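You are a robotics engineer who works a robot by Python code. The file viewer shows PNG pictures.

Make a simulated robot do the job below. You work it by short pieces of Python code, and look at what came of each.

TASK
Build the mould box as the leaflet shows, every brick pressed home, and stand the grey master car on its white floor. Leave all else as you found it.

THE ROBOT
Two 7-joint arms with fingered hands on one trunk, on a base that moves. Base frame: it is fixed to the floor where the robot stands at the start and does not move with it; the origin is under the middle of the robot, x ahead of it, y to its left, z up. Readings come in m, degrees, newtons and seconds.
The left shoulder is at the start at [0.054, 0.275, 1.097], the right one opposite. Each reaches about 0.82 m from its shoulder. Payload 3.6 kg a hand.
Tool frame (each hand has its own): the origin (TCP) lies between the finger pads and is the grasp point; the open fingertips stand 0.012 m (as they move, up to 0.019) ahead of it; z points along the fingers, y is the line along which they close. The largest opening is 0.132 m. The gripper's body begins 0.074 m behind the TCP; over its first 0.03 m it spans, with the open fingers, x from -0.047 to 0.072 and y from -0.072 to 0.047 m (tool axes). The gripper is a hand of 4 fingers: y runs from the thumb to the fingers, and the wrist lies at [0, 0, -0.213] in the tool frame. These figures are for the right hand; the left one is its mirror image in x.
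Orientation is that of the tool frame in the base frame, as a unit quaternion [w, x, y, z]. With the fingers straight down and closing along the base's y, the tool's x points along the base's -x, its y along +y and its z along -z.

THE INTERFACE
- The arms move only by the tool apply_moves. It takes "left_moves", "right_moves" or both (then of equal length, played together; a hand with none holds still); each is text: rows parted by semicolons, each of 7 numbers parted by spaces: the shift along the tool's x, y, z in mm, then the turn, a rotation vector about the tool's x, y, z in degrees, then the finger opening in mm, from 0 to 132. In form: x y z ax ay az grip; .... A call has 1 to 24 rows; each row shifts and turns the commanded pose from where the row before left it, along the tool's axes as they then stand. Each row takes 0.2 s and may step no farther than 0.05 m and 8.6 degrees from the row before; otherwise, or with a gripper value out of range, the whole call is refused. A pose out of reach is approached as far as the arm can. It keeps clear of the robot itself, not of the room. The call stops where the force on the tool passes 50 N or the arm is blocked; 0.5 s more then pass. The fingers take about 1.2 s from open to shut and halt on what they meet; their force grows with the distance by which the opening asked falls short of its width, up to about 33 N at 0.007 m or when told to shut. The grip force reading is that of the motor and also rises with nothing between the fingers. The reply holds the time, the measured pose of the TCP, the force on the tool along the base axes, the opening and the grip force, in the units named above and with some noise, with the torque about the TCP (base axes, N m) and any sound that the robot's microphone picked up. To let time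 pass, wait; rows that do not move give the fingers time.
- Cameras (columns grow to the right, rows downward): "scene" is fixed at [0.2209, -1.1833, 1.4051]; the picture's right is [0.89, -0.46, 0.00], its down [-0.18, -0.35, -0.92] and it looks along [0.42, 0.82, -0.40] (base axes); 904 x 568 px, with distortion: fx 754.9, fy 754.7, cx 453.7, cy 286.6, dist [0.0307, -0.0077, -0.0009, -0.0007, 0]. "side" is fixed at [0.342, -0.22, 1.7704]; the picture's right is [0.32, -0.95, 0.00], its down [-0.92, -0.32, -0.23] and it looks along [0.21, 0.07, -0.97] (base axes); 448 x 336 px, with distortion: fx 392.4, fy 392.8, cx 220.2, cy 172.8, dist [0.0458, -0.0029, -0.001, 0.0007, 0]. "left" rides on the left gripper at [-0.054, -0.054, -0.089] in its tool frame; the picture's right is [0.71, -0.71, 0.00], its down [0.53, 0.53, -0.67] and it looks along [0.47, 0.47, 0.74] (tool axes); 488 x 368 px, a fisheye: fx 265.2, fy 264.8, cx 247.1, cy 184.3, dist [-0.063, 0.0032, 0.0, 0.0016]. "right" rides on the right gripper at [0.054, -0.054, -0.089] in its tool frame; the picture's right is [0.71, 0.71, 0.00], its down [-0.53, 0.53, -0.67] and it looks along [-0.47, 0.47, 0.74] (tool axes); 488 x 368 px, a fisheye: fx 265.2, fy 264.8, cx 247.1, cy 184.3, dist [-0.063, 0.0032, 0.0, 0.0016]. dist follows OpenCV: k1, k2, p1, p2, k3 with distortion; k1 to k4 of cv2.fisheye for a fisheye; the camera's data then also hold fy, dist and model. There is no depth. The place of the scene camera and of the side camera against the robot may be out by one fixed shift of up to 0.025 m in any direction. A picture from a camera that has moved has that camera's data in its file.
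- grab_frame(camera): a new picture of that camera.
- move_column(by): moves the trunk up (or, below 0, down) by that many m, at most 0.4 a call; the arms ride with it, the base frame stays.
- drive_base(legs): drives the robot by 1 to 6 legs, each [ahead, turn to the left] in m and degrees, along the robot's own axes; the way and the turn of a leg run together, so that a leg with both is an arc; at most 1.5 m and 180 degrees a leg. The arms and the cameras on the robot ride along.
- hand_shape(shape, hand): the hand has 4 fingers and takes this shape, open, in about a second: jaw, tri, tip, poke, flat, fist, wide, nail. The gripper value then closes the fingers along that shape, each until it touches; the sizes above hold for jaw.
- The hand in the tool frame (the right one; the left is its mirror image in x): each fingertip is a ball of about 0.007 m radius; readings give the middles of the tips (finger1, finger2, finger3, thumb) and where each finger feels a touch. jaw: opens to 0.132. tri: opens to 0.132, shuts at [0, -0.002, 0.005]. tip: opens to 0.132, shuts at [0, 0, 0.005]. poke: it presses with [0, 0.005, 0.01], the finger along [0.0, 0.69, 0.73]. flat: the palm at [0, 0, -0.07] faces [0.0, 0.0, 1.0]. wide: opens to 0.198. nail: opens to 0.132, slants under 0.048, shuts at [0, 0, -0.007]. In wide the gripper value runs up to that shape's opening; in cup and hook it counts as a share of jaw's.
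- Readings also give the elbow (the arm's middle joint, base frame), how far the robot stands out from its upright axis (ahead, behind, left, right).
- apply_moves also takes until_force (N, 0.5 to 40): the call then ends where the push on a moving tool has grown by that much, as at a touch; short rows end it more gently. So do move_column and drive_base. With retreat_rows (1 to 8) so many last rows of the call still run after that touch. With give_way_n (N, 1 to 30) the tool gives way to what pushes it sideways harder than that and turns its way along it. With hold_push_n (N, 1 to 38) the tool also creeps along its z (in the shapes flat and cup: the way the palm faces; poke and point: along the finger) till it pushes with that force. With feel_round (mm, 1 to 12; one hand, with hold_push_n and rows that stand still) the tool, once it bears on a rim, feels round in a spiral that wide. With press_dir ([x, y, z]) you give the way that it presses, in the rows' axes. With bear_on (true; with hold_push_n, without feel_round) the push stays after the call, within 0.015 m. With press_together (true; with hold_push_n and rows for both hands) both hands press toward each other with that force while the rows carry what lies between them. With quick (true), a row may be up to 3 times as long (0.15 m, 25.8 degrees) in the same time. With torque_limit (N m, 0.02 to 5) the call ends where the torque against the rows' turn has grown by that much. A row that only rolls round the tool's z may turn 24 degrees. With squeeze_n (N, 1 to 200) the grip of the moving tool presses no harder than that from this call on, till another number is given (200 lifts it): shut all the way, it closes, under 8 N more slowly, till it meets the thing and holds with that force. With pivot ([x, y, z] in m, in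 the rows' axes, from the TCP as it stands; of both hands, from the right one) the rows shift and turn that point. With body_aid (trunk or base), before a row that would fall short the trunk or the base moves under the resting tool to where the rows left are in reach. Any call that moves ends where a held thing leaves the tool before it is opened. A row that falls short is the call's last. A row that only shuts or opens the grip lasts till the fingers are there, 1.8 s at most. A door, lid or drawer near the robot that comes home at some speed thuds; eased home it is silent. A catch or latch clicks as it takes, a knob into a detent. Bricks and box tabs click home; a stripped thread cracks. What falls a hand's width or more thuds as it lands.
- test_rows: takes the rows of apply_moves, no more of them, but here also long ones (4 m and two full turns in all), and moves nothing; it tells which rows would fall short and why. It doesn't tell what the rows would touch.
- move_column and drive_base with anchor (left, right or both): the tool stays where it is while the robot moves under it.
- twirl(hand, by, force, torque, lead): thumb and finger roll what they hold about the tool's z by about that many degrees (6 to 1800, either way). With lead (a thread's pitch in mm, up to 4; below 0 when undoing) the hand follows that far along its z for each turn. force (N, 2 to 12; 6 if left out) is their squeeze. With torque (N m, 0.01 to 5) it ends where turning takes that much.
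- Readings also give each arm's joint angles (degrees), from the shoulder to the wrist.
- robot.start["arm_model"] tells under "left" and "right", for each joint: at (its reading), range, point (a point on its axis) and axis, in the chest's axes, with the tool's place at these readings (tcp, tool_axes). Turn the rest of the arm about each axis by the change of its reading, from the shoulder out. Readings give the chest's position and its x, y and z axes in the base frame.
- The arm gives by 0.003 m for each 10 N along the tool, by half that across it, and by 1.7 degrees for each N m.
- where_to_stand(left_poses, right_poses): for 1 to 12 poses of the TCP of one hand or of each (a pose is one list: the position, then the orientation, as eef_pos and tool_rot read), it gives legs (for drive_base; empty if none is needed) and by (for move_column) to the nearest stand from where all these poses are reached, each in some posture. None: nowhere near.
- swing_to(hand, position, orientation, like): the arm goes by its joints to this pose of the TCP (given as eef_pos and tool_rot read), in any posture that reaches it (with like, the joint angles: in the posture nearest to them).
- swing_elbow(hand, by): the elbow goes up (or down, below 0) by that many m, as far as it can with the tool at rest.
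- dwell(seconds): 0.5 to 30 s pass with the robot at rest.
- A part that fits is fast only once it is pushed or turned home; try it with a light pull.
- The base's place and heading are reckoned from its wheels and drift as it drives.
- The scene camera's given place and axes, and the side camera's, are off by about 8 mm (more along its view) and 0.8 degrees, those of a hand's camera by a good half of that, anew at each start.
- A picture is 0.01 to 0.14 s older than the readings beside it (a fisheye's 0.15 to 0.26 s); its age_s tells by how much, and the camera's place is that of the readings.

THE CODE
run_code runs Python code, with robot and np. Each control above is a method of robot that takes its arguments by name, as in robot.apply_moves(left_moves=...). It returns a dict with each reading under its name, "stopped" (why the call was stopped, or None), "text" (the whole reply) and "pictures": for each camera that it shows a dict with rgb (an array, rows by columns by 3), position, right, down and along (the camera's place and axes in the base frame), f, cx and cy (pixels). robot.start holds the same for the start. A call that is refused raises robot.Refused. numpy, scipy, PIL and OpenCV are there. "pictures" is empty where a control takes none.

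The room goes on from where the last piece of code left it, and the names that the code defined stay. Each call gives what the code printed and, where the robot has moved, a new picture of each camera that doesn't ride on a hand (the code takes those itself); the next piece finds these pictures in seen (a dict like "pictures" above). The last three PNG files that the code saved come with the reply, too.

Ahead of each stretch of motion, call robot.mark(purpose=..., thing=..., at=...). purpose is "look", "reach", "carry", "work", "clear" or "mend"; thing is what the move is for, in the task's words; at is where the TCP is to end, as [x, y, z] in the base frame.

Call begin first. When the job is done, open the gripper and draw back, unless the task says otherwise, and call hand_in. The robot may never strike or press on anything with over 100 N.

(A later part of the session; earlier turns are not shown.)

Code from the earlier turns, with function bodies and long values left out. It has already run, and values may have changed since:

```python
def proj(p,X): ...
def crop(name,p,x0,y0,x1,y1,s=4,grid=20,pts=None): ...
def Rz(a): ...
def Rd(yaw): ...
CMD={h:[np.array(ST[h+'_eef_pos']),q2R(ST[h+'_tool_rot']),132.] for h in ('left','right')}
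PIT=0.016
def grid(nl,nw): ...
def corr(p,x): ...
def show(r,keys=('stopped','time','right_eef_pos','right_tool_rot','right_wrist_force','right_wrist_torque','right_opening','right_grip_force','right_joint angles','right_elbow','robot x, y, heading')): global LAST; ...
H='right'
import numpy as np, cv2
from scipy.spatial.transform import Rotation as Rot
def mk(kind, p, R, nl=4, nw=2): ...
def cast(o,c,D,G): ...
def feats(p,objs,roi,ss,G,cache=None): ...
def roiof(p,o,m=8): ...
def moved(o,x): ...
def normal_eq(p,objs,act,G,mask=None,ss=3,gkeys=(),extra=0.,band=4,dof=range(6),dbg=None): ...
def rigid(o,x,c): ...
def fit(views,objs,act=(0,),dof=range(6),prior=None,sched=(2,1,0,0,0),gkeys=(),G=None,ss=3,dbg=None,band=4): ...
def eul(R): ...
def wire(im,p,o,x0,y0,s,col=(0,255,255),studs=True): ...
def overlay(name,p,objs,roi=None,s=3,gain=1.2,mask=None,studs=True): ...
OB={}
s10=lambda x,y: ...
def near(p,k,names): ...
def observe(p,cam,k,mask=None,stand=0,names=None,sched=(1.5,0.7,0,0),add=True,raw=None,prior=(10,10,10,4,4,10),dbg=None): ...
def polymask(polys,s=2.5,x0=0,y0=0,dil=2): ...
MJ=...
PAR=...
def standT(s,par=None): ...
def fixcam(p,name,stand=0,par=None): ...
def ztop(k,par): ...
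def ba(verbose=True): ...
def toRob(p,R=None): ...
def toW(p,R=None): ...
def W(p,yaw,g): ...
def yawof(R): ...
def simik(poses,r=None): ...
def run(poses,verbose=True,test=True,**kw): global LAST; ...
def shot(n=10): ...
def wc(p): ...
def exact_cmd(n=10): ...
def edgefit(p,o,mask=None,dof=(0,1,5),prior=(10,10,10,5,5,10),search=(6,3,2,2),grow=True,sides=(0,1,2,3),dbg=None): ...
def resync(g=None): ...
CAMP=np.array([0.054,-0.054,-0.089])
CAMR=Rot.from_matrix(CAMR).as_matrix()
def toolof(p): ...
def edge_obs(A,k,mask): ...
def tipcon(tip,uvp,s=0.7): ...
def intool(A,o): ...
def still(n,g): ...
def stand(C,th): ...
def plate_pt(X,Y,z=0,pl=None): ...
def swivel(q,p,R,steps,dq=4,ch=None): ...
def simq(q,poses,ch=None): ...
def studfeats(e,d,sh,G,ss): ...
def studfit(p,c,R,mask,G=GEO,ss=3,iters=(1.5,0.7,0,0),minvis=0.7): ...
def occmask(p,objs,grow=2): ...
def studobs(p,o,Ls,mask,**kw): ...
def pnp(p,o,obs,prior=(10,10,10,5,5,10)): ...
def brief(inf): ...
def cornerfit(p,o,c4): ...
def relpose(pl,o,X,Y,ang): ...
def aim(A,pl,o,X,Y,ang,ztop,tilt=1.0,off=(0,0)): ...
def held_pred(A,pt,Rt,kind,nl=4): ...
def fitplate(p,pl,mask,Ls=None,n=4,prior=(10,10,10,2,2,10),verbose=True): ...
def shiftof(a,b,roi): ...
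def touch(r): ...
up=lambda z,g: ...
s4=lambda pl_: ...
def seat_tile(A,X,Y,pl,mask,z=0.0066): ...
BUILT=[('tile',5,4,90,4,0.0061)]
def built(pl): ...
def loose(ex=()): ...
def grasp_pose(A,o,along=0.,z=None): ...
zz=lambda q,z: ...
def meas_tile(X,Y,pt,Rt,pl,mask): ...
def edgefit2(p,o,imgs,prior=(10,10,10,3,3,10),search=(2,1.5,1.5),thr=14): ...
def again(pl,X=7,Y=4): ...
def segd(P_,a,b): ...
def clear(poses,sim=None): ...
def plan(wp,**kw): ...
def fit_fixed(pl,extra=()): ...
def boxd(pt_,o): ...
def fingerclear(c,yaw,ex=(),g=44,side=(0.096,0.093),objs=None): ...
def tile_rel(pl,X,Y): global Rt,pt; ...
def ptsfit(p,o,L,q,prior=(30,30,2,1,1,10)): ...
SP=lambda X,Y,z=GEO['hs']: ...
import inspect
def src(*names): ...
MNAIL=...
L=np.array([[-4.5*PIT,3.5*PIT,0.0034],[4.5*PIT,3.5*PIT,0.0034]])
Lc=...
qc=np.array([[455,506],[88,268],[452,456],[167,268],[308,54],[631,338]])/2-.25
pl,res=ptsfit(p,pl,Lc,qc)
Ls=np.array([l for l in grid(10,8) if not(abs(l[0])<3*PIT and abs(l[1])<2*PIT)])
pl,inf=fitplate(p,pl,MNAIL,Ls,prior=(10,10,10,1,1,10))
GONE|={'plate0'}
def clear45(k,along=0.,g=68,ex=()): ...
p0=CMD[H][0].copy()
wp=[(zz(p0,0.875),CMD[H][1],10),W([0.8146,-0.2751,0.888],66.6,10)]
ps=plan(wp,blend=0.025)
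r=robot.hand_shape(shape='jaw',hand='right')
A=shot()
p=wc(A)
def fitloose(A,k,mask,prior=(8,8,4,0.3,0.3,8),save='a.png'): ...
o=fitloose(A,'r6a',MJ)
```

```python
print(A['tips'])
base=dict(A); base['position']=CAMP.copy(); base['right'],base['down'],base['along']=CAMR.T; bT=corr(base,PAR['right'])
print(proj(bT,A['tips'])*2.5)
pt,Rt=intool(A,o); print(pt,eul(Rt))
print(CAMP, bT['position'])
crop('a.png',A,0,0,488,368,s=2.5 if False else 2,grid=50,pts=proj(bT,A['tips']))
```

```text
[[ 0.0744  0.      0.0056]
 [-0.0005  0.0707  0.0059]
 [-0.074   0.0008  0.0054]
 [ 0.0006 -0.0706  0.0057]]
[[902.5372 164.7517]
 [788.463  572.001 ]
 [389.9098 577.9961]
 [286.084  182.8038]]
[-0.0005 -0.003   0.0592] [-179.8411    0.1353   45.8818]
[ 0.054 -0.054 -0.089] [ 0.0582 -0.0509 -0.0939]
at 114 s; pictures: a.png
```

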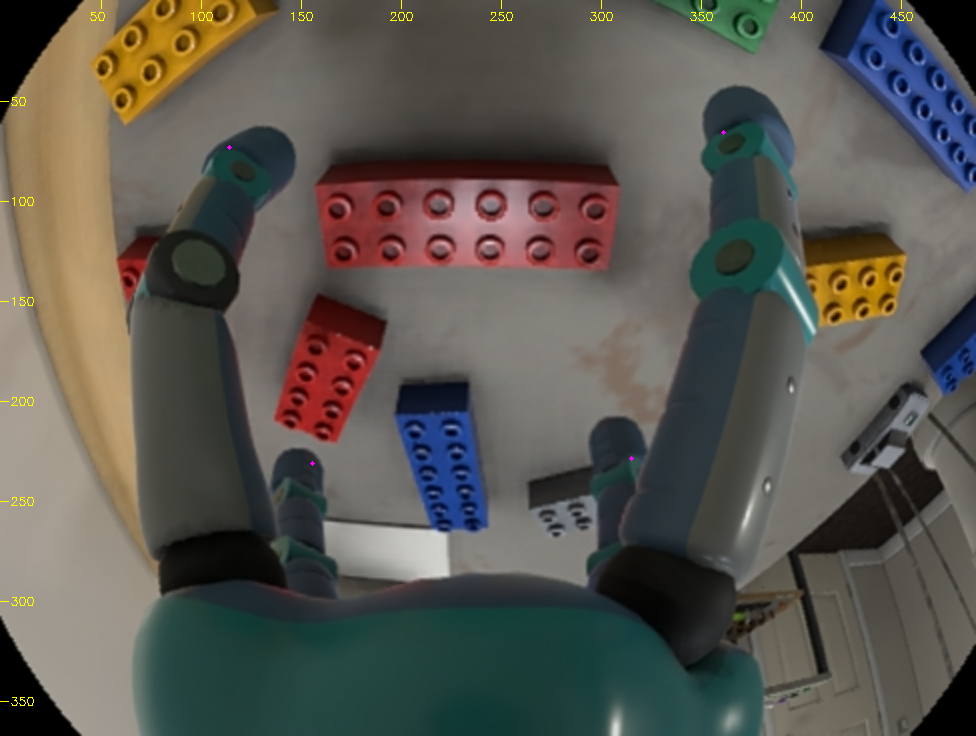

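```python
def grasp45(A,o,along=(0,0),z=0.8315,rel=45):
    """tool pose (robot frame) over o's middle shifted by the world vector along; brick at rel degrees (mod 90) to the tool"""
    pt,Rt=intool(A,o); p0,Rc0,_=A['cmd']; ax=Rc0.apply(Rt.apply([1,0,0])); y0=yawof(Rc0)
    yw=np.degrees(np.arctan2(ax[1],ax[0]))+rel; yw=y0+(yw-y0+45)%90-45
    pm=0.5*(p0+A['tcp'])
    q=pm+Rc0.apply(pt)+np.r_[along,0]; q[2]=z
    return q,Rd(yw)
q,R=grasp45(A,o); print(q,yawof(R))
robot.mark(purpose='reach',thing='red 2x6 brick',at=list(map(float,q)))
p0=CMD[H][0]
ps=[(zz(p0*.5+q*.5,0.880),R,90),(zz(q,0.866),R,68),(zz(q,0.850),R,68),(zz(q,0.838),R,68),(q,R,68)]
r=run(ps); print(r['right_fingertips'])
B=shot(4); 
r=run(still(1,0),squeeze_n=200); print(r['right_fingertips'],touch(r))
C=shot(6)
crop('a.png',B,0,0,488,368,s=2,grid=50)
crop('b.png',C,0,0,488,368,s=2,grid=50)
```

```text
[ 0.8242 -0.2688  0.8315] 66.47492944287471
{'stopped': None, 'time': 115.8, 'right_eef_pos': [0.8223, -0.2696, 0.8308], 'right_tool_rot': [0.002, -0.549, 0.836, -0.001], 'right_wrist_force': [-0.8, 0.6, 0.2], 'right_wrist_torque': [-0.01, 0.0, -0.02], 'right_opening': 0.062, 'right_grip_force': 0.0, 'right_joint angles': [-38.0, 37.8, 33.1, 95.0, -128.4, 81.4, 71.8], 'right_elbow': [0.6193, -0.4665, 1.1023], 'robot x, y, heading': [0.1719, -0.251, 81.8]}
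["right joints allow a turn about the tool's z of: [130.0, -260.0]", 'stops so far: 1']
[[0.0329, 0.0003, 0.0042], [0.0002, 0.0328, 0.0042], [-0.0333, -0.0001, 0.004], [-0.0005, -0.0403, 0.0049]]
{'stopped': None, 'time': 117.1, 'right_eef_pos': [0.8224, -0.2697, 0.8309], 'right_tool_rot': [0.002, -0.548, 0.836, -0.001], 'right_wrist_force': [0.4, 0.2, -0.7], 'right_wrist_torque': [-0.03, 0.0, -0.02], 'right_opening': 0.0447, 'right_grip_force': 33.2, 'right_joint angles': [-38.0, 37.8, 33.1, 95.0, -128.4, 81.4, 71.8], 'right_elbow': [0.6193, -0.4665, 1.1023], 'robot x, y, heading': [0.1719, -0.251, 81.8]}
["right joints allow a turn about the tool's z of: [130.0, -260.0]", 'stops so far: 1']
[[0.0266, -0.0003, 0.0042], [0.0003, 0.0275, 0.0042], [-0.0255, 0.0002, 0.0041], [0.0005, -0.0257, 0.0042]] ['right_touch: [[0.0259, 0.0037, 0.01], [0.0033, 0.0258, 0.0065], [-0.0238, -0.0028, 0.0065], [-0.0019, -0.0258, 0.0061]]']
at 117 s; pictures: scene, side, a.png, b.png
```

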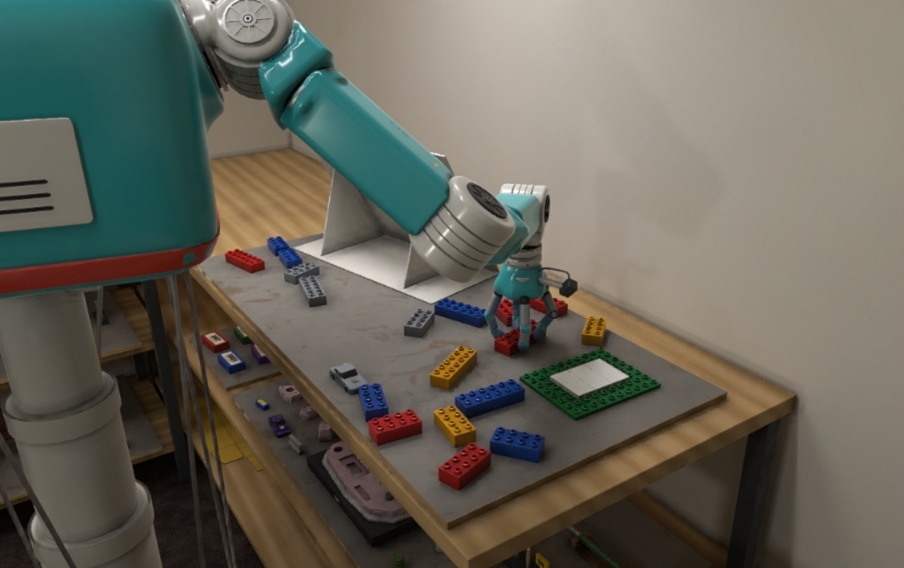

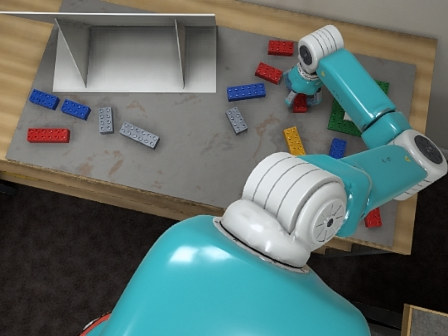

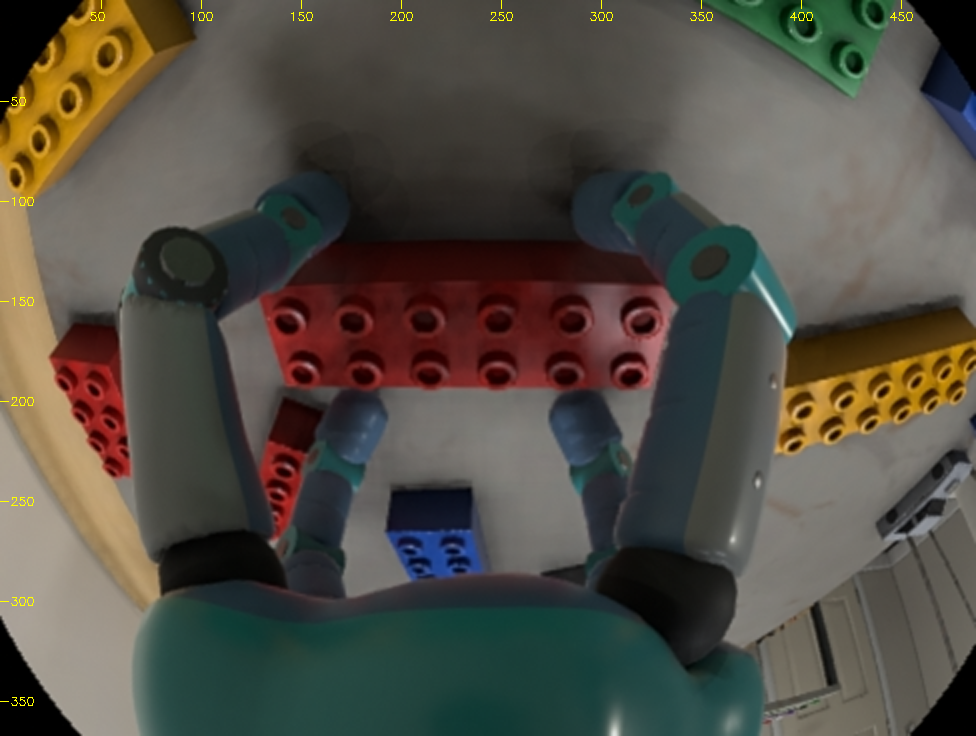

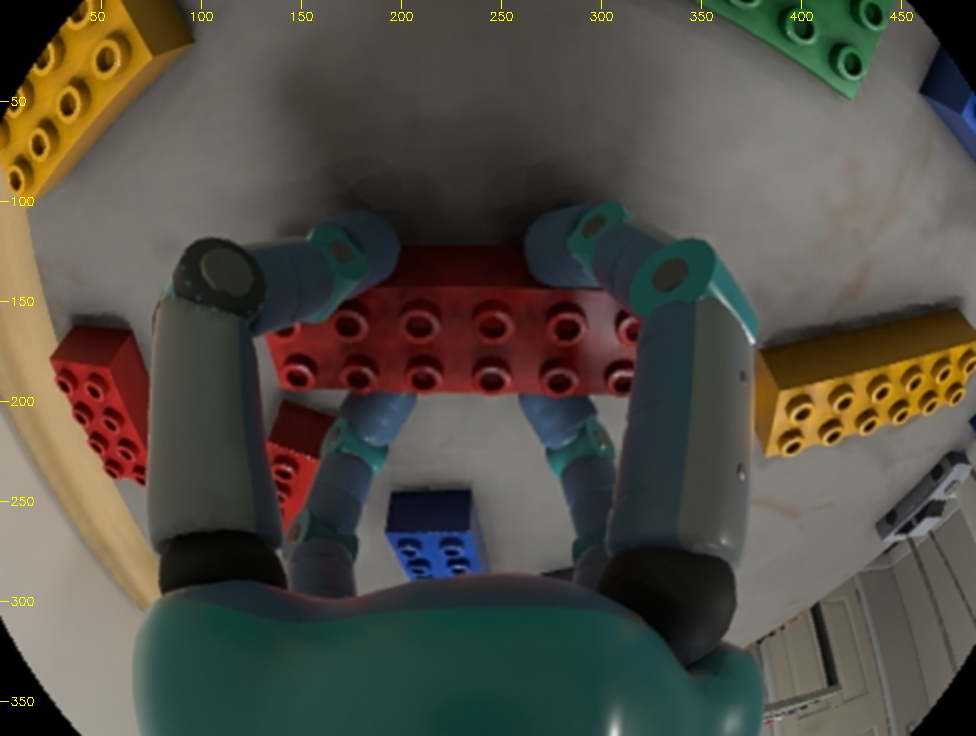

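```python
def P2(l): return [(x*1.25,y*1.25) for x,y in l]
MG=polymask([P2([(148,560),(150,300),(172,255),(205,232),(250,243),(305,222),(345,210),(385,215),(403,245),(398,275),(365,290),(325,322),(262,340),(275,470),(283,545),(300,480),(335,400),(345,388),(420,388),(410,425),(380,480),(358,560),(358,600),(575,575),(570,540),(548,470),(520,420),(517,390),(595,390),(612,430),(628,350),(630,310),(600,288),(560,290),(528,275),(520,240),(545,207),(620,198),(632,222),(660,240),(700,235),(725,265),(762,325),(748,540),(740,615),(768,650),(768,736),(130,736),(132,640),(160,590)])])
p=wc(C); pt0=np.array([0,0,0.0007]); Rt0=Rot.from_euler('xyz',[180,0,45],degrees=True)
def fitheld(A,pt,Rt,nl,mask,others=(),prior=(5,5,5,3,3,5),sched=(4,3,2,1,0,0)):
    p=wc(A); o=held_pred(A,pt,Rt,'brick',nl)
    os_,inf=fit([(p,mask)],[o]+list(others),act=(0,),prior=prior,sched=sched); o=os_[0]
    pt,Rt=intool(A,o); print('held',np.round(pt*1e3,2),np.round(eul(Rot.from_euler('x',180,degrees=True).inv()*Rt),2),brief(inf))
    return o,pt,Rt
o,pt,Rt=fitheld(C,pt0,Rt0,6,MG)
obs=studobs(p,o,grid(6,2),MG); o2,inf=pnp(p,o,obs,(5,5,5,3,3,5)); print(brief(inf),intool(C,o2)[0])
print(o['p'],eul(o['R']))
overlay('a.png',p,[o],roi=(100,80,380,240),s=4,mask=MG)
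```

```text
held [-1.48 -1.64  0.04] [  0.83  -0.69 -45.6 ] {'sd': array([0.05, 0.11, 0.13, 0.23, 0.19, 0.15]), 'last': array([ 0.01, -0.  ,  0.05, -0.08, -0.1 , -0.07]), 'tot': array([ 2.1 ,  0.66,  0.68, -1.03,  0.33, -0.56]), 'err': [19.4]}
{'tot': array([-0.02,  0.17,  0.11,  0.55,  0.28, -0.04]), 'n': 8, 'med': np.float64(0.15), 'sd': array([0.06, 0.18, 0.22, 0.35, 0.31, 0.23])} [-0.0016 -0.0016 -0.0001]
[ 0.8188 -0.2752  0.8297] [   0.7785   -0.4096 -159.8188]
at 117 s; pictures: a.png
```

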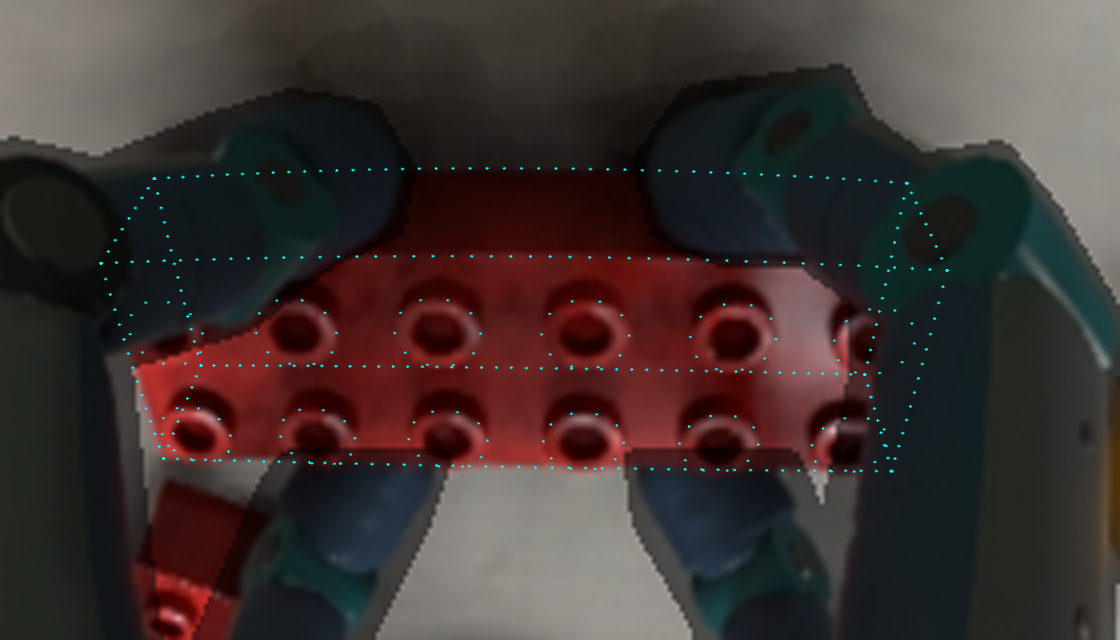

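```python
def over(X,Y,ang,ztop,pt,Rt,psi,off=(0,0),pl=None):
    """robot-frame tool pose, straight down, with the held part over its place; yaw nearest psi"""
    pl=pl or OB['plate']; ax=Rd(0).apply(Rt.apply([1,0,0])); a0=np.degrees(np.arctan2(ax[1],ax[0]))
    y=eul(pl['R'])[2]+ang-a0; y=psi+(y-psi+90)%180-90; R=Rd(y)
    c=plate_pt(X+off[0]/PIT,Y+off[1]/PIT,0,pl); c[2]=0.8168+ztop
    return toRob(c-R.apply(pt),R)
GONE.add('r6a')
q,R=over(3,7,0,0.0192+0.013,pt,Rt,49); print(q,yawof(R))
p0,R0,_=CMD[H]
ps=plan([(zz(p0,0.868),R0,0),(zz(q,0.868),R,0),(q,R,0)],blend=0.02,vmax=0.035)
robot.mark(purpose='carry',thing='red 2x6 brick',at=list(map(float,q)))
r=run(ps); print(r['right_fingertips'],touch(r))
A=shot(); p=wc(A)
o,pt,Rt=fitheld(A,pt,Rt,6,MG)
overlay('a.png',p,[o,OB['plate']],s=2.5,mask=MG)
```

```text
[ 0.8097 -0.3759  0.849 ] 50.299832175403814
6 rows; every row is in reach ; stand (np.float64(0.162), 'fore', 0) ; joints [ -50.   30.   34.   97. -127.   80.   73.] [ -39.   39.   44.  101. -124.   85.   76.] end [ -49.   30.   43.   97. -125.   80.   75.] err 0.0
{'stopped': None, 'time': 119.5, 'right_eef_pos': [0.8112, -0.3756, 0.8497], 'right_tool_rot': [-0.002, -0.425, 0.905, -0.002], 'right_wrist_force': [0.2, 0.0, -0.2], 'right_wrist_torque': [-0.01, 0.03, 0.01], 'right_opening': 0.0445, 'right_grip_force': 33.3, 'right_joint angles': [-49.4, 30.4, 43.6, 97.3, -124.7, 80.9, 75.1], 'right_elbow': [0.571, -0.5159, 1.1257], 'robot x, y, heading': [0.1718, -0.251, 81.8]}
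["right joints allow a turn about the tool's z of: [130.0, -260.0]", 'stops so far: 1']
[[0.0269, -0.0001, 0.0053], [0.0002, 0.0268, 0.0039], [-0.0255, 0.0002, 0.0041], [0.0005, -0.0257, 0.0042]] ['right_touch: [[0.0251, 0.0031, 0.0105], [0.0033, 0.0251, 0.0057], [-0.0234, -0.0023, 0.0067], [-0.0018, -0.0253, 0.0059]]']
held [-0.87 -1.56 -1.09] [  0.17  -0.18 -46.3 ] {'sd': array([0.04, 0.11, 0.12, 0.26, 0.19, 0.16]), 'last': array([ 0.01,  0.  ,  0.04, -0.09, -0.05, -0.02]), 'tot': array([-0.46, -0.41,  1.12,  0.69, -0.47, -0.72]), 'err': [20.5]}
at 120 s; pictures: scene, side, a.png
```

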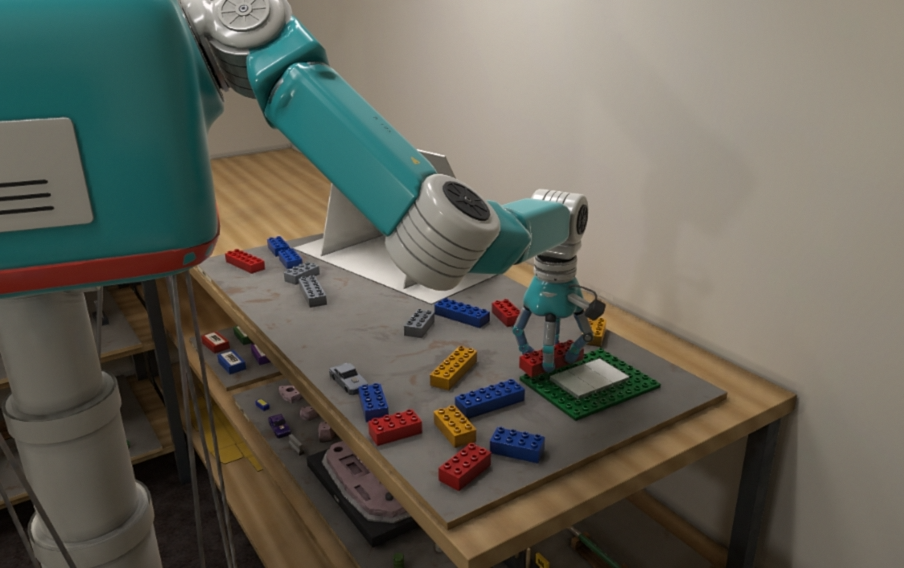

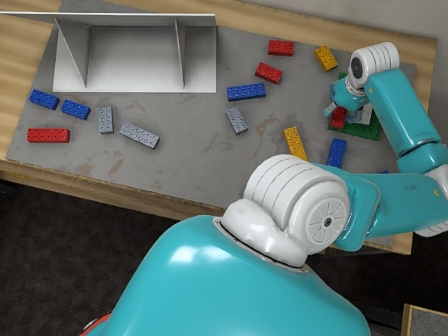

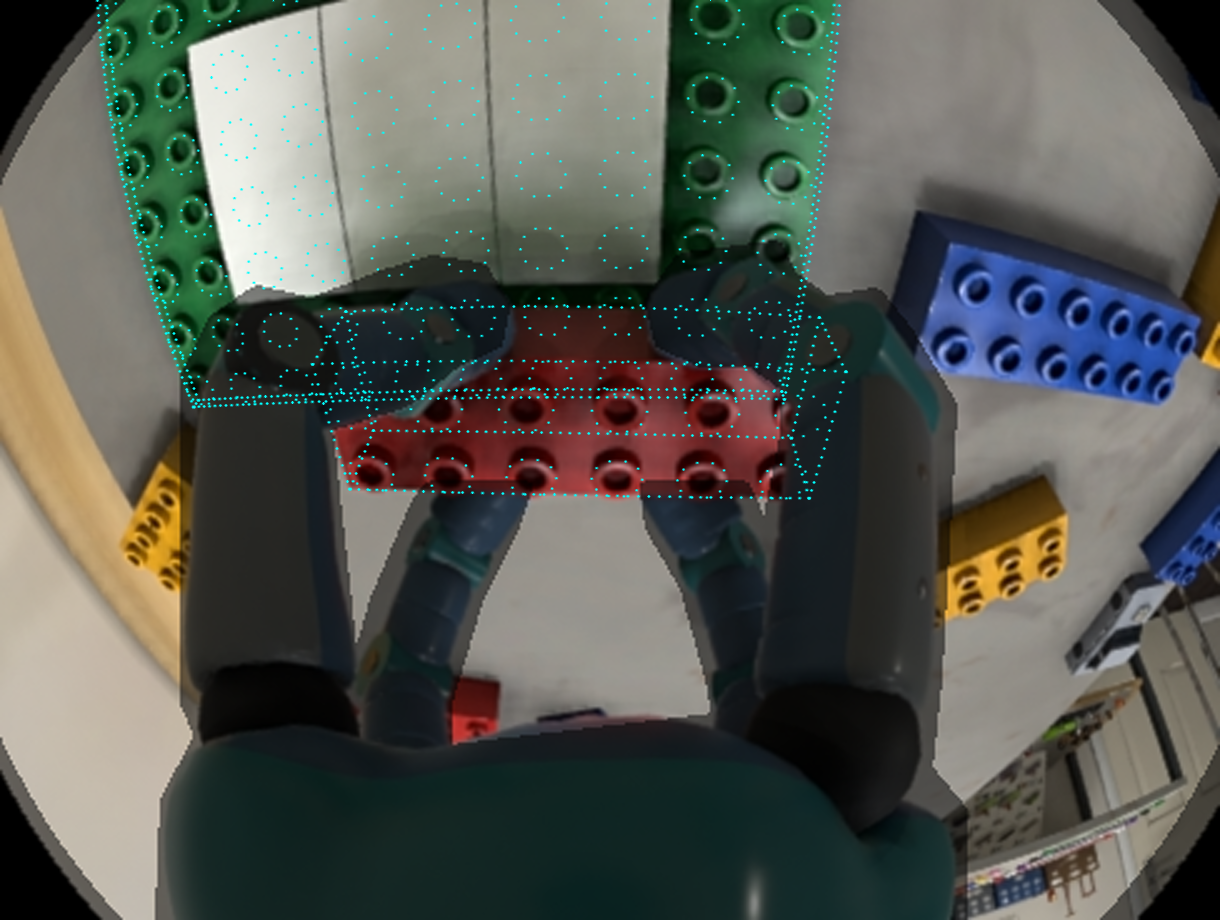

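```python
def freestuds():
    Ls=[]
    for l in grid(10,8):
        X,Y=l[0]/PIT+5,l[1]/PIT+4
        if not any(abs(X-x)<(nl/2 if a==0 else 1) and abs(Y-y)<(1 if a==0 else nl/2) for k,x,y,a,nl,z in BUILT): Ls.append(l)
    return np.array(Ls)
m=MG|occmask(p,[o])
pl,inf=fitplate(p,OB['plate'],m,freestuds(),prior=(5,5,5,1,1,5))
obs=studobs(p,o,grid(6,2),MG); o2,inf2=pnp(p,o,obs,(5,5,5,1,1,5)); print(brief(inf2))
print(relpose(pl,o,3,7,0),relpose(pl,o2,3,7,0))
overlay('a.png',p,[o,pl]+built(pl),roi=(20,0,380,220),s=3.5,mask=m)
```

```text
plate [ 0.839  -0.4295  0.8169] [-0.1408  0.2129  3.8554] {'tot': array([ 0.03, -0.  ,  0.04,  0.02,  0.07,  0.01]), 'n': 17, 'med': np.float64(0.15), 'sd': array([0.07, 0.03, 0.12, 0.12, 0.16, 0.03])}
{'tot': array([-0.02,  0.33, -0.16,  0.35, -0.74, -0.58]), 'n': 7, 'med': np.float64(0.12), 'sd': array([0.04, 0.21, 0.24, 0.38, 0.3 , 0.24])}
(array([ 0.2075,  0.7978, 33.0718]), array([-0.2005,  0.2146, -0.8411])) (array([ 0.2074,  1.1299, 32.9162]), array([ 0.1064, -0.5395, -1.4268]))
at 120 s; pictures: a.png
```

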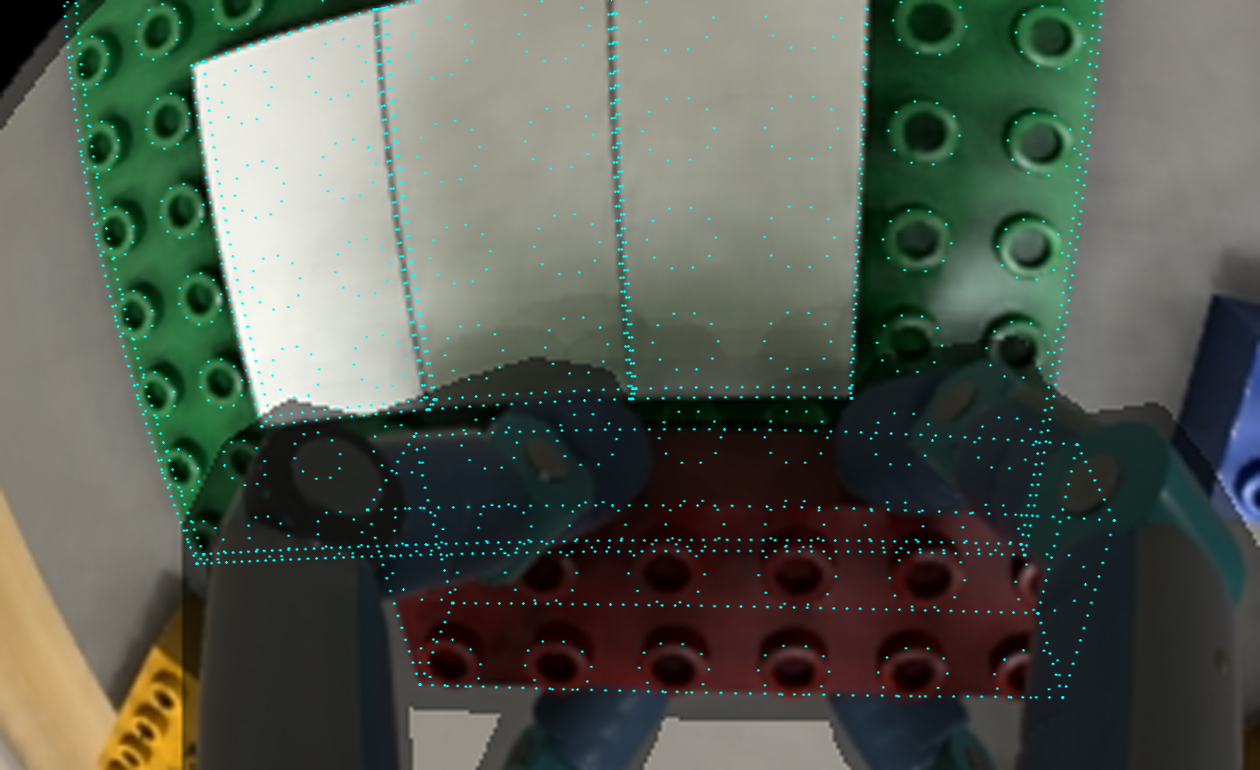

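```python
def mid(o,o2): return dict(o,p=(o['p']+o2['p'])/2,R=Rot.from_quat([o['R'].as_quat(),o2['R'].as_quat()]).mean())
def measure(X,Y,ang,nl,mask=None,save='a.png',roi=(20,0,468,260)):
    global A,p,o,pl,pt,Rt
    mask=MG if mask is None else mask
    A=shot(); p=wc(A)
    o,pt,Rt=fitheld(A,pt,Rt,nl,mask,sched=(2,1,0,0))
    try:
        obs=studobs(p,o,grid(nl,2),mask); o2,inf2=pnp(p,o,obs,(5,5,5,1,1,5))
    except Exception as e: o2=o; inf2={'n':0,'med':9}
    m=mask|occmask(p,[o]+[b for b in built(pl) if b['kind']=='brick'])
    pl,inf=fitplate(p,pl,m,freestuds(),prior=(5,5,5,1,1,5))
    a,b=relpose(pl,o,X,Y,ang),relpose(pl,o2,X,Y,ang); print('rel',np.round(np.r_[a],2),np.round(np.r_[b],2),inf2['n'],round(inf2['med'],2))
    o=mid(o,o2)
    if save: overlay(save,p,[o,pl]+built(pl),roi=roi,s=2.7,mask=mask)
o=mid(o,o2)
q,R=aim(A,pl,o,3,7,0,0.0192+0.0048,tilt=0.5,off=(0,0.0003)); print(q,yawof(R))
robot.mark(purpose='carry',thing='red 2x6 brick',at=list(map(float,q)))
p0=CMD[H][0]
r=run([(zz(q,p0[2]-0.004),R,0),(q,R,0)])
measure(3,7,0,6)
```

```text
[ 0.8095 -0.3767  0.84  ] 51.43391216857107
{'stopped': None, 'time': 120.4, 'right_eef_pos': [0.8096, -0.3758, 0.8393], 'right_tool_rot': [-0.003, -0.432, 0.902, -0.001], 'right_wrist_force': [-0.8, -0.4, 1.0], 'right_wrist_torque': [-0.04, 0.02, -0.02], 'right_opening': 0.0444, 'right_grip_force': 32.9, 'right_joint angles': [-49.0, 30.1, 42.6, 96.2, -125.2, 79.7, 73.8], 'right_elbow': [0.5672, -0.5162, 1.1232], 'robot x, y, heading': [0.1719, -0.251, 81.8]}
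["right joints allow a turn about the tool's z of: [130.0, -260.0]", 'stops so far: 1']
held [-0.81 -1.66 -1.18] [  0.19  -0.29 -46.3 ] {'sd': array([0.05, 0.1 , 0.12, 0.24, 0.19, 0.16]), 'last': array([-0.  ,  0.02,  0.01,  0.05, -0.04, -0.06]), 'tot': array([ 0.04, -0.11,  0.1 , -0.03,  0.11,  0.  ]), 'err': [20.4]}
plate [ 0.84   -0.4292  0.8171] [-0.2752  0.1304  3.9529] {'tot': array([ 0.03, -0.  ,  0.05,  0.03,  0.06,  0.  ]), 'n': 16, 'med': np.float64(0.18), 'sd': array([0.06, 0.03, 0.11, 0.13, 0.14, 0.03])}
rel [-1.4   0.2  23.95 -0.18  0.4   0.17] [-1.41  0.66 23.71  0.31 -0.2  -0.36] 7 0.08
at 120 s; pictures: scene, side, a.png
```

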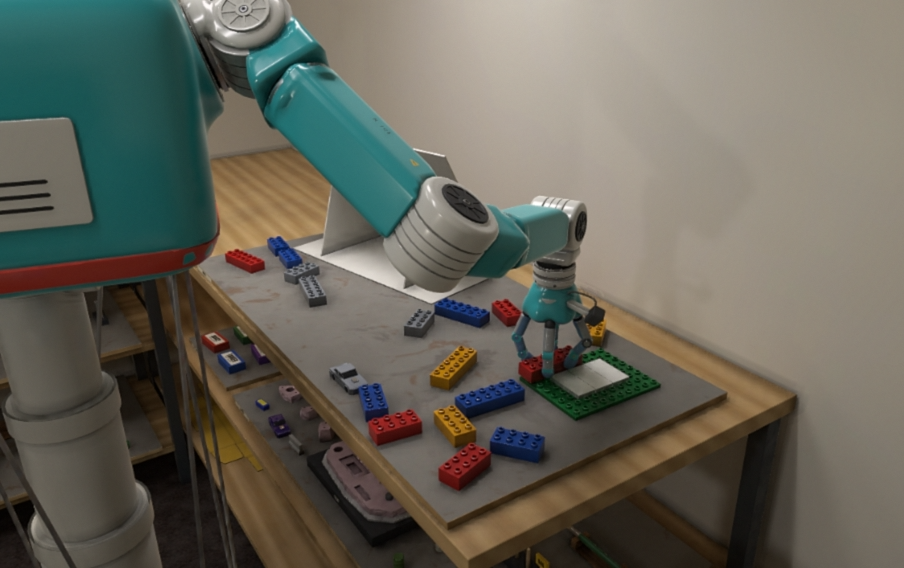

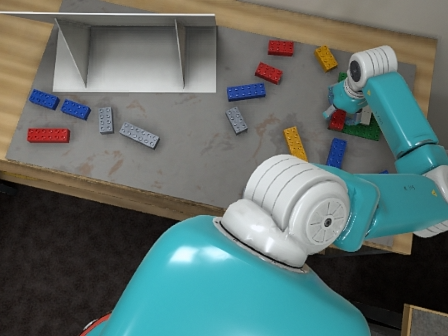

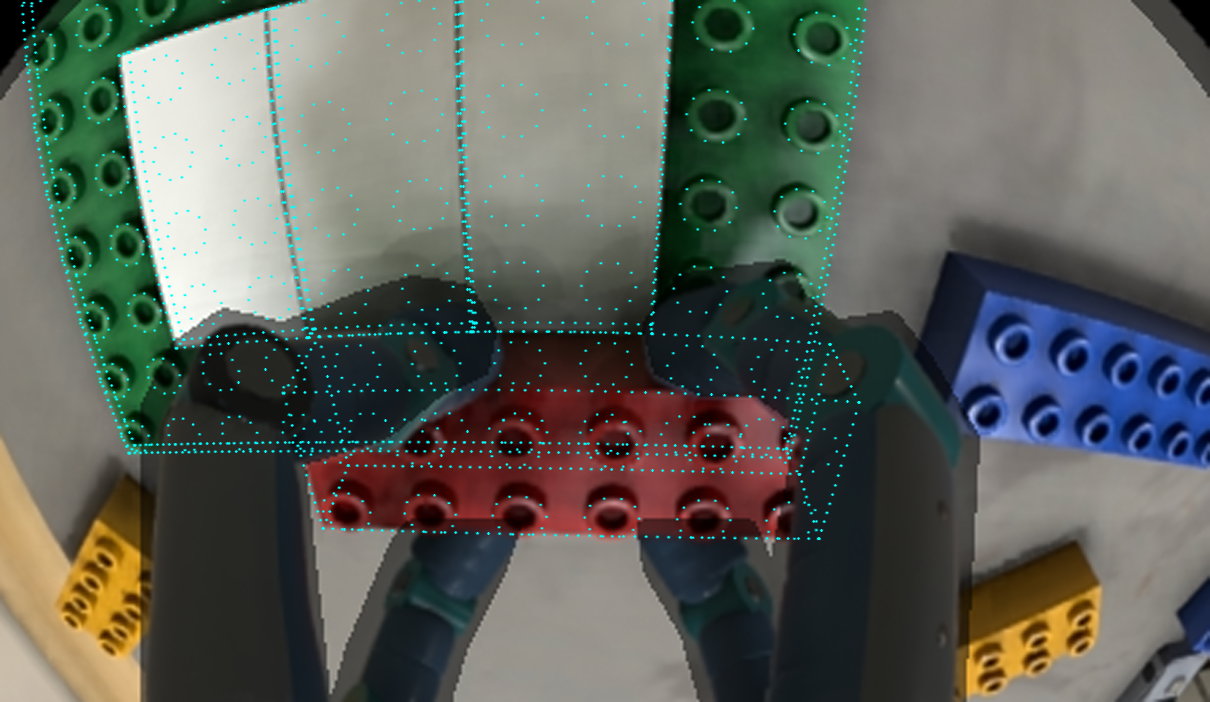

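```python
q,R=aim(A,pl,o,3,7,0,0.0192+0.004,tilt=0,off=(0,0.0002)); print(q,yawof(R))
robot.mark(purpose='work',thing='red 2x6 brick',at=list(map(float,q-[0,0,0.004])))
r=run([(q,R,0)]+[(q,R,0)]*3,hold_push_n=4); resync(0); print(CMD[H][0])
measure(3,7,0,6)
```

```text
[ 0.811  -0.3768  0.8394] 51.53336597485123
{'stopped': None, 'time': 121.7, 'right_eef_pos': [0.8128, -0.3772, 0.8385], 'right_tool_rot': [0.0, -0.435, 0.9, 0.002], 'right_wrist_force': [-0.9, -0.9, 3.7], 'right_wrist_torque': [-0.04, 0.09, -0.06], 'right_opening': 0.0444, 'right_grip_force': 33.7, 'right_joint angles': [-48.9, 30.2, 42.7, 95.5, -124.9, 79.2, 72.8], 'right_elbow': [0.5692, -0.5156, 1.1222], 'robot x, y, heading': [0.1719, -0.251, 81.8]}
["right joints allow a turn about the tool's z of: [130.0, -260.0]", 'stops so far: 1']
[ 0.8112 -0.3771  0.8373]
held [-0.96 -1.48 -0.94] [ -0.55  -0.29 -46.33] {'sd': array([0.05, 0.11, 0.13, 0.27, 0.19, 0.17]), 'last': array([ 0.02, -0.06,  0.11, -0.12,  0.06,  0.06]), 'tot': array([-0.04,  0.22, -0.22,  0.74,  0.07, -0.03]), 'err': [20.6]}
plate [ 0.8394 -0.4292  0.8166] [-0.2426  0.0852  3.9901] {'tot': array([ 0.01, -0.  ,  0.01,  0.03,  0.05,  0.02]), 'n': 16, 'med': np.float64(0.17), 'sd': array([0.07, 0.04, 0.12, 0.12, 0.16, 0.04])}
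rel [ 0.   -0.49 22.72  0.82  0.24  0.49] [-0.01 -0.27 22.75  0.68 -0.36 -0.02] 7 0.09
at 122 s; pictures: scene, side, a.png
```

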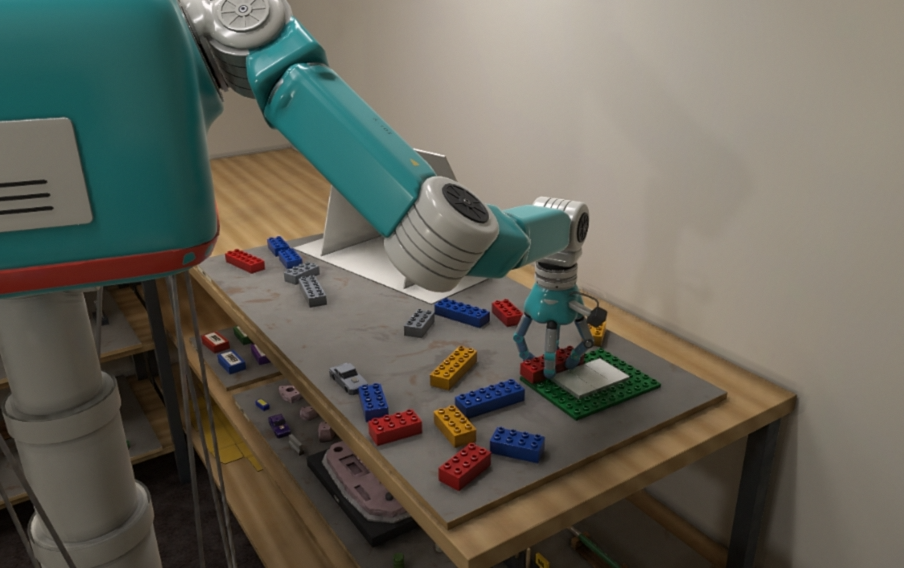

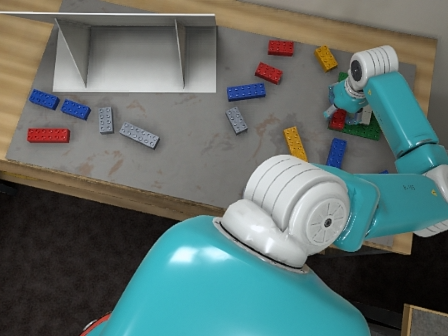

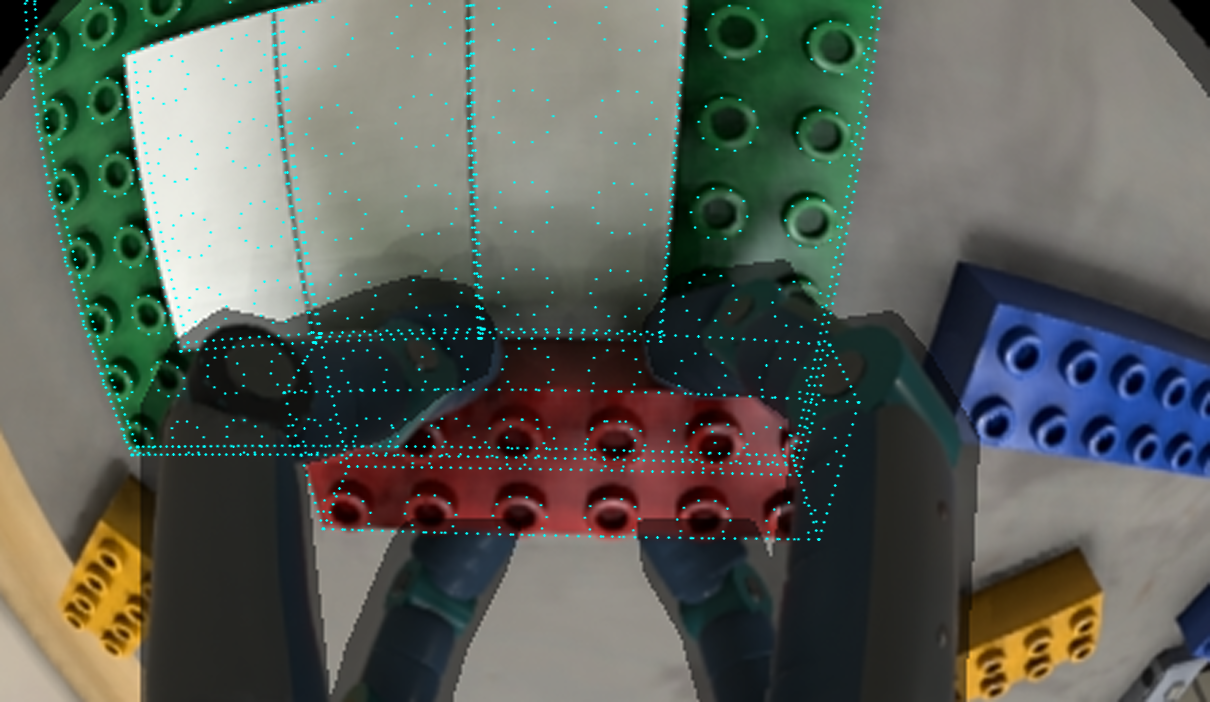

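```python
r=run(still(4,0),hold_push_n=15); resync(0); print(CMD[H][0],r['right_fingertips'],touch(r))
measure(3,7,0,6)
```

```text
{'stopped': None, 'time': 123.0, 'right_eef_pos': [0.8129, -0.3772, 0.8381], 'right_tool_rot': [0.001, -0.436, 0.9, -0.001], 'right_wrist_force': [-1.8, -1.1, 15.2], 'right_wrist_torque': [-0.11, 0.16, -0.07], 'right_opening': 0.0448, 'right_grip_force': 32.8, 'right_joint angles': [-48.7, 30.3, 42.5, 95.2, -125.0, 79.1, 72.7], 'right_elbow': [0.569, -0.5146, 1.1244], 'robot x, y, heading': [0.1719, -0.251, 81.8]}
["right joints allow a turn about the tool's z of: [130.0, -260.0]", 'stops so far: 1']
[ 0.8112 -0.3772  0.8324] [[0.0272, 0.0002, 0.0046], [0.0002, 0.0268, 0.0039], [-0.0255, 0.0002, 0.0041], [0.0005, -0.0257, 0.0042]] ['right_touch: [[0.0249, 0.0025, 0.0099], [0.0035, 0.0243, 0.006], [-0.0243, -0.0033, 0.0058], [-0.0019, -0.0251, 0.0054]]']
held [-1.02 -1.43 -0.93] [ -0.88  -0.3  -46.39] {'sd': array([0.05, 0.12, 0.13, 0.27, 0.2 , 0.18]), 'last': array([ 0.01, -0.04,  0.09, -0.14, -0.1 , -0.06]), 'tot': array([-0.  ,  0.07, -0.01,  0.33,  0.04, -0.07]), 'err': [20.6]}
plate [ 0.8395 -0.4291  0.8167] [-0.1756  0.1892  3.981 ] {'tot': array([ 0.01, -0.  ,  0.03,  0.01,  0.03,  0.  ]), 'n': 16, 'med': np.float64(0.2), 'sd': array([0.07, 0.04, 0.12, 0.12, 0.16, 0.04])}
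rel [-0.06 -0.31 21.99  0.98  0.08  0.43] [-0.04 -0.13 22.07  0.73 -0.58 -0.12] 7 0.1
at 123 s; pictures: scene, side, a.png
```

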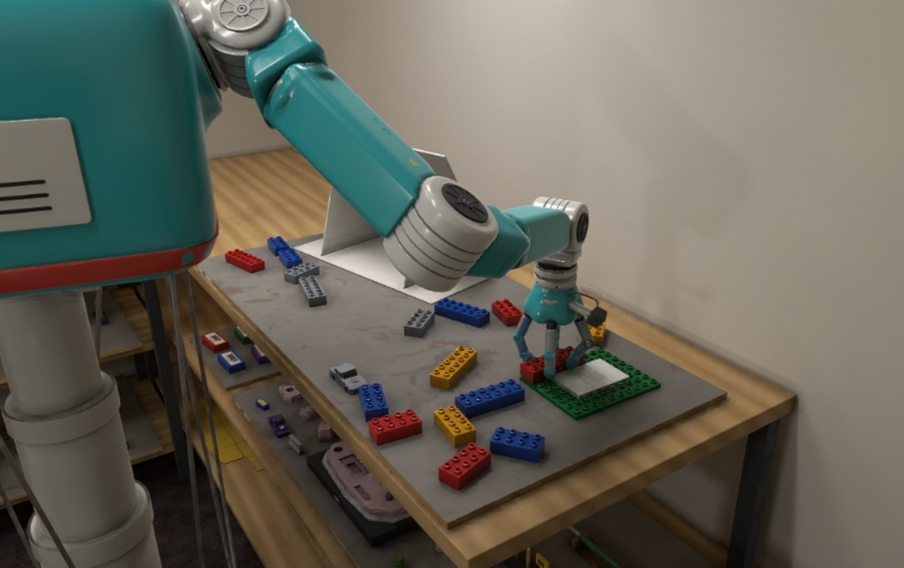

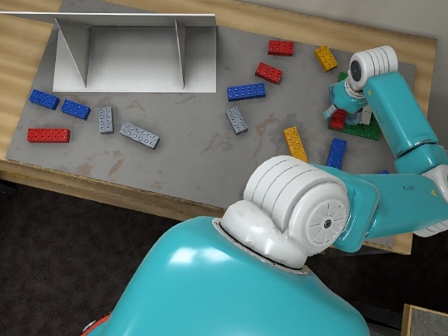

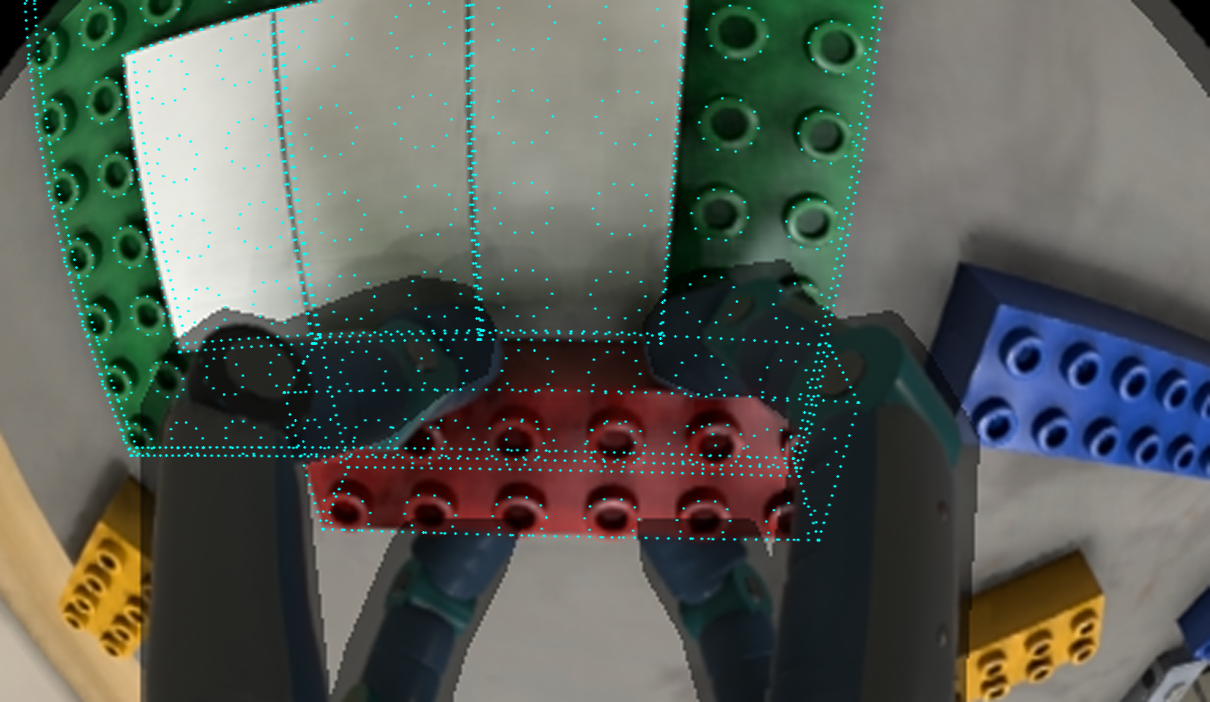

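```python
r=run(still(7,0),hold_push_n=38); resync(0); print(CMD[H][0],r['right_fingertips'],touch(r))
measure(3,7,0,6)
```

```text
{'stopped': None, 'time': 124.7, 'right_eef_pos': [0.8121, -0.3779, 0.8351], 'right_tool_rot': [0.001, -0.436, 0.9, -0.004], 'right_wrist_force': [-5.8, -2.7, 37.0], 'right_wrist_torque': [-0.19, 0.25, -0.1], 'right_opening': 0.0454, 'right_grip_force': 33.0, 'right_joint angles': [-48.2, 30.5, 42.1, 94.2, -125.4, 78.7, 72.5], 'right_elbow': [0.5703, -0.5127, 1.1209], 'robot x, y, heading': [0.1719, -0.251, 81.8]}
["right joints allow a turn about the tool's z of: [130.0, -260.0]", 'stops so far: 1']
[ 0.8111 -0.3772  0.8193] [[0.0272, 0.0002, 0.0046], [0.0003, 0.027, 0.0035], [-0.0246, 0.0002, 0.003], [0.0001, -0.0264, 0.0029]] ['right_touch: [[0.0254, 0.003, 0.0098], [0.0021, 0.0243, 0.0062], [-0.0226, -0.0018, 0.0055], [-0.002, -0.0263, 0.0056]]']
held [-0.7  -1.77 -2.04] [ -2.43  -0.09 -46.49] {'sd': array([0.05, 0.13, 0.15, 0.32, 0.23, 0.2 ]), 'last': array([ 0.04, -0.14,  0.22, -0.37,  0.03,  0.08]), 'tot': array([ 0.06, -0.45,  1.12,  1.56, -0.08, -0.1 ]), 'err': [22.0]}
plate [ 0.8391 -0.428   0.8166] [-0.3072  0.2075  4.0875] {'tot': array([ 0.  ,  0.03,  0.01, -0.04, -0.04, -0.05]), 'n': 16, 'med': np.float64(0.23), 'sd': array([0.07, 0.03, 0.11, 0.12, 0.14, 0.04])}
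rel [-0.11 -0.87 20.24  2.42 -0.25  0.33] [-0.12 -0.48 20.15  2.02 -0.88  0.02] 7 0.22
at 125 s; pictures: scene, side, a.png
```

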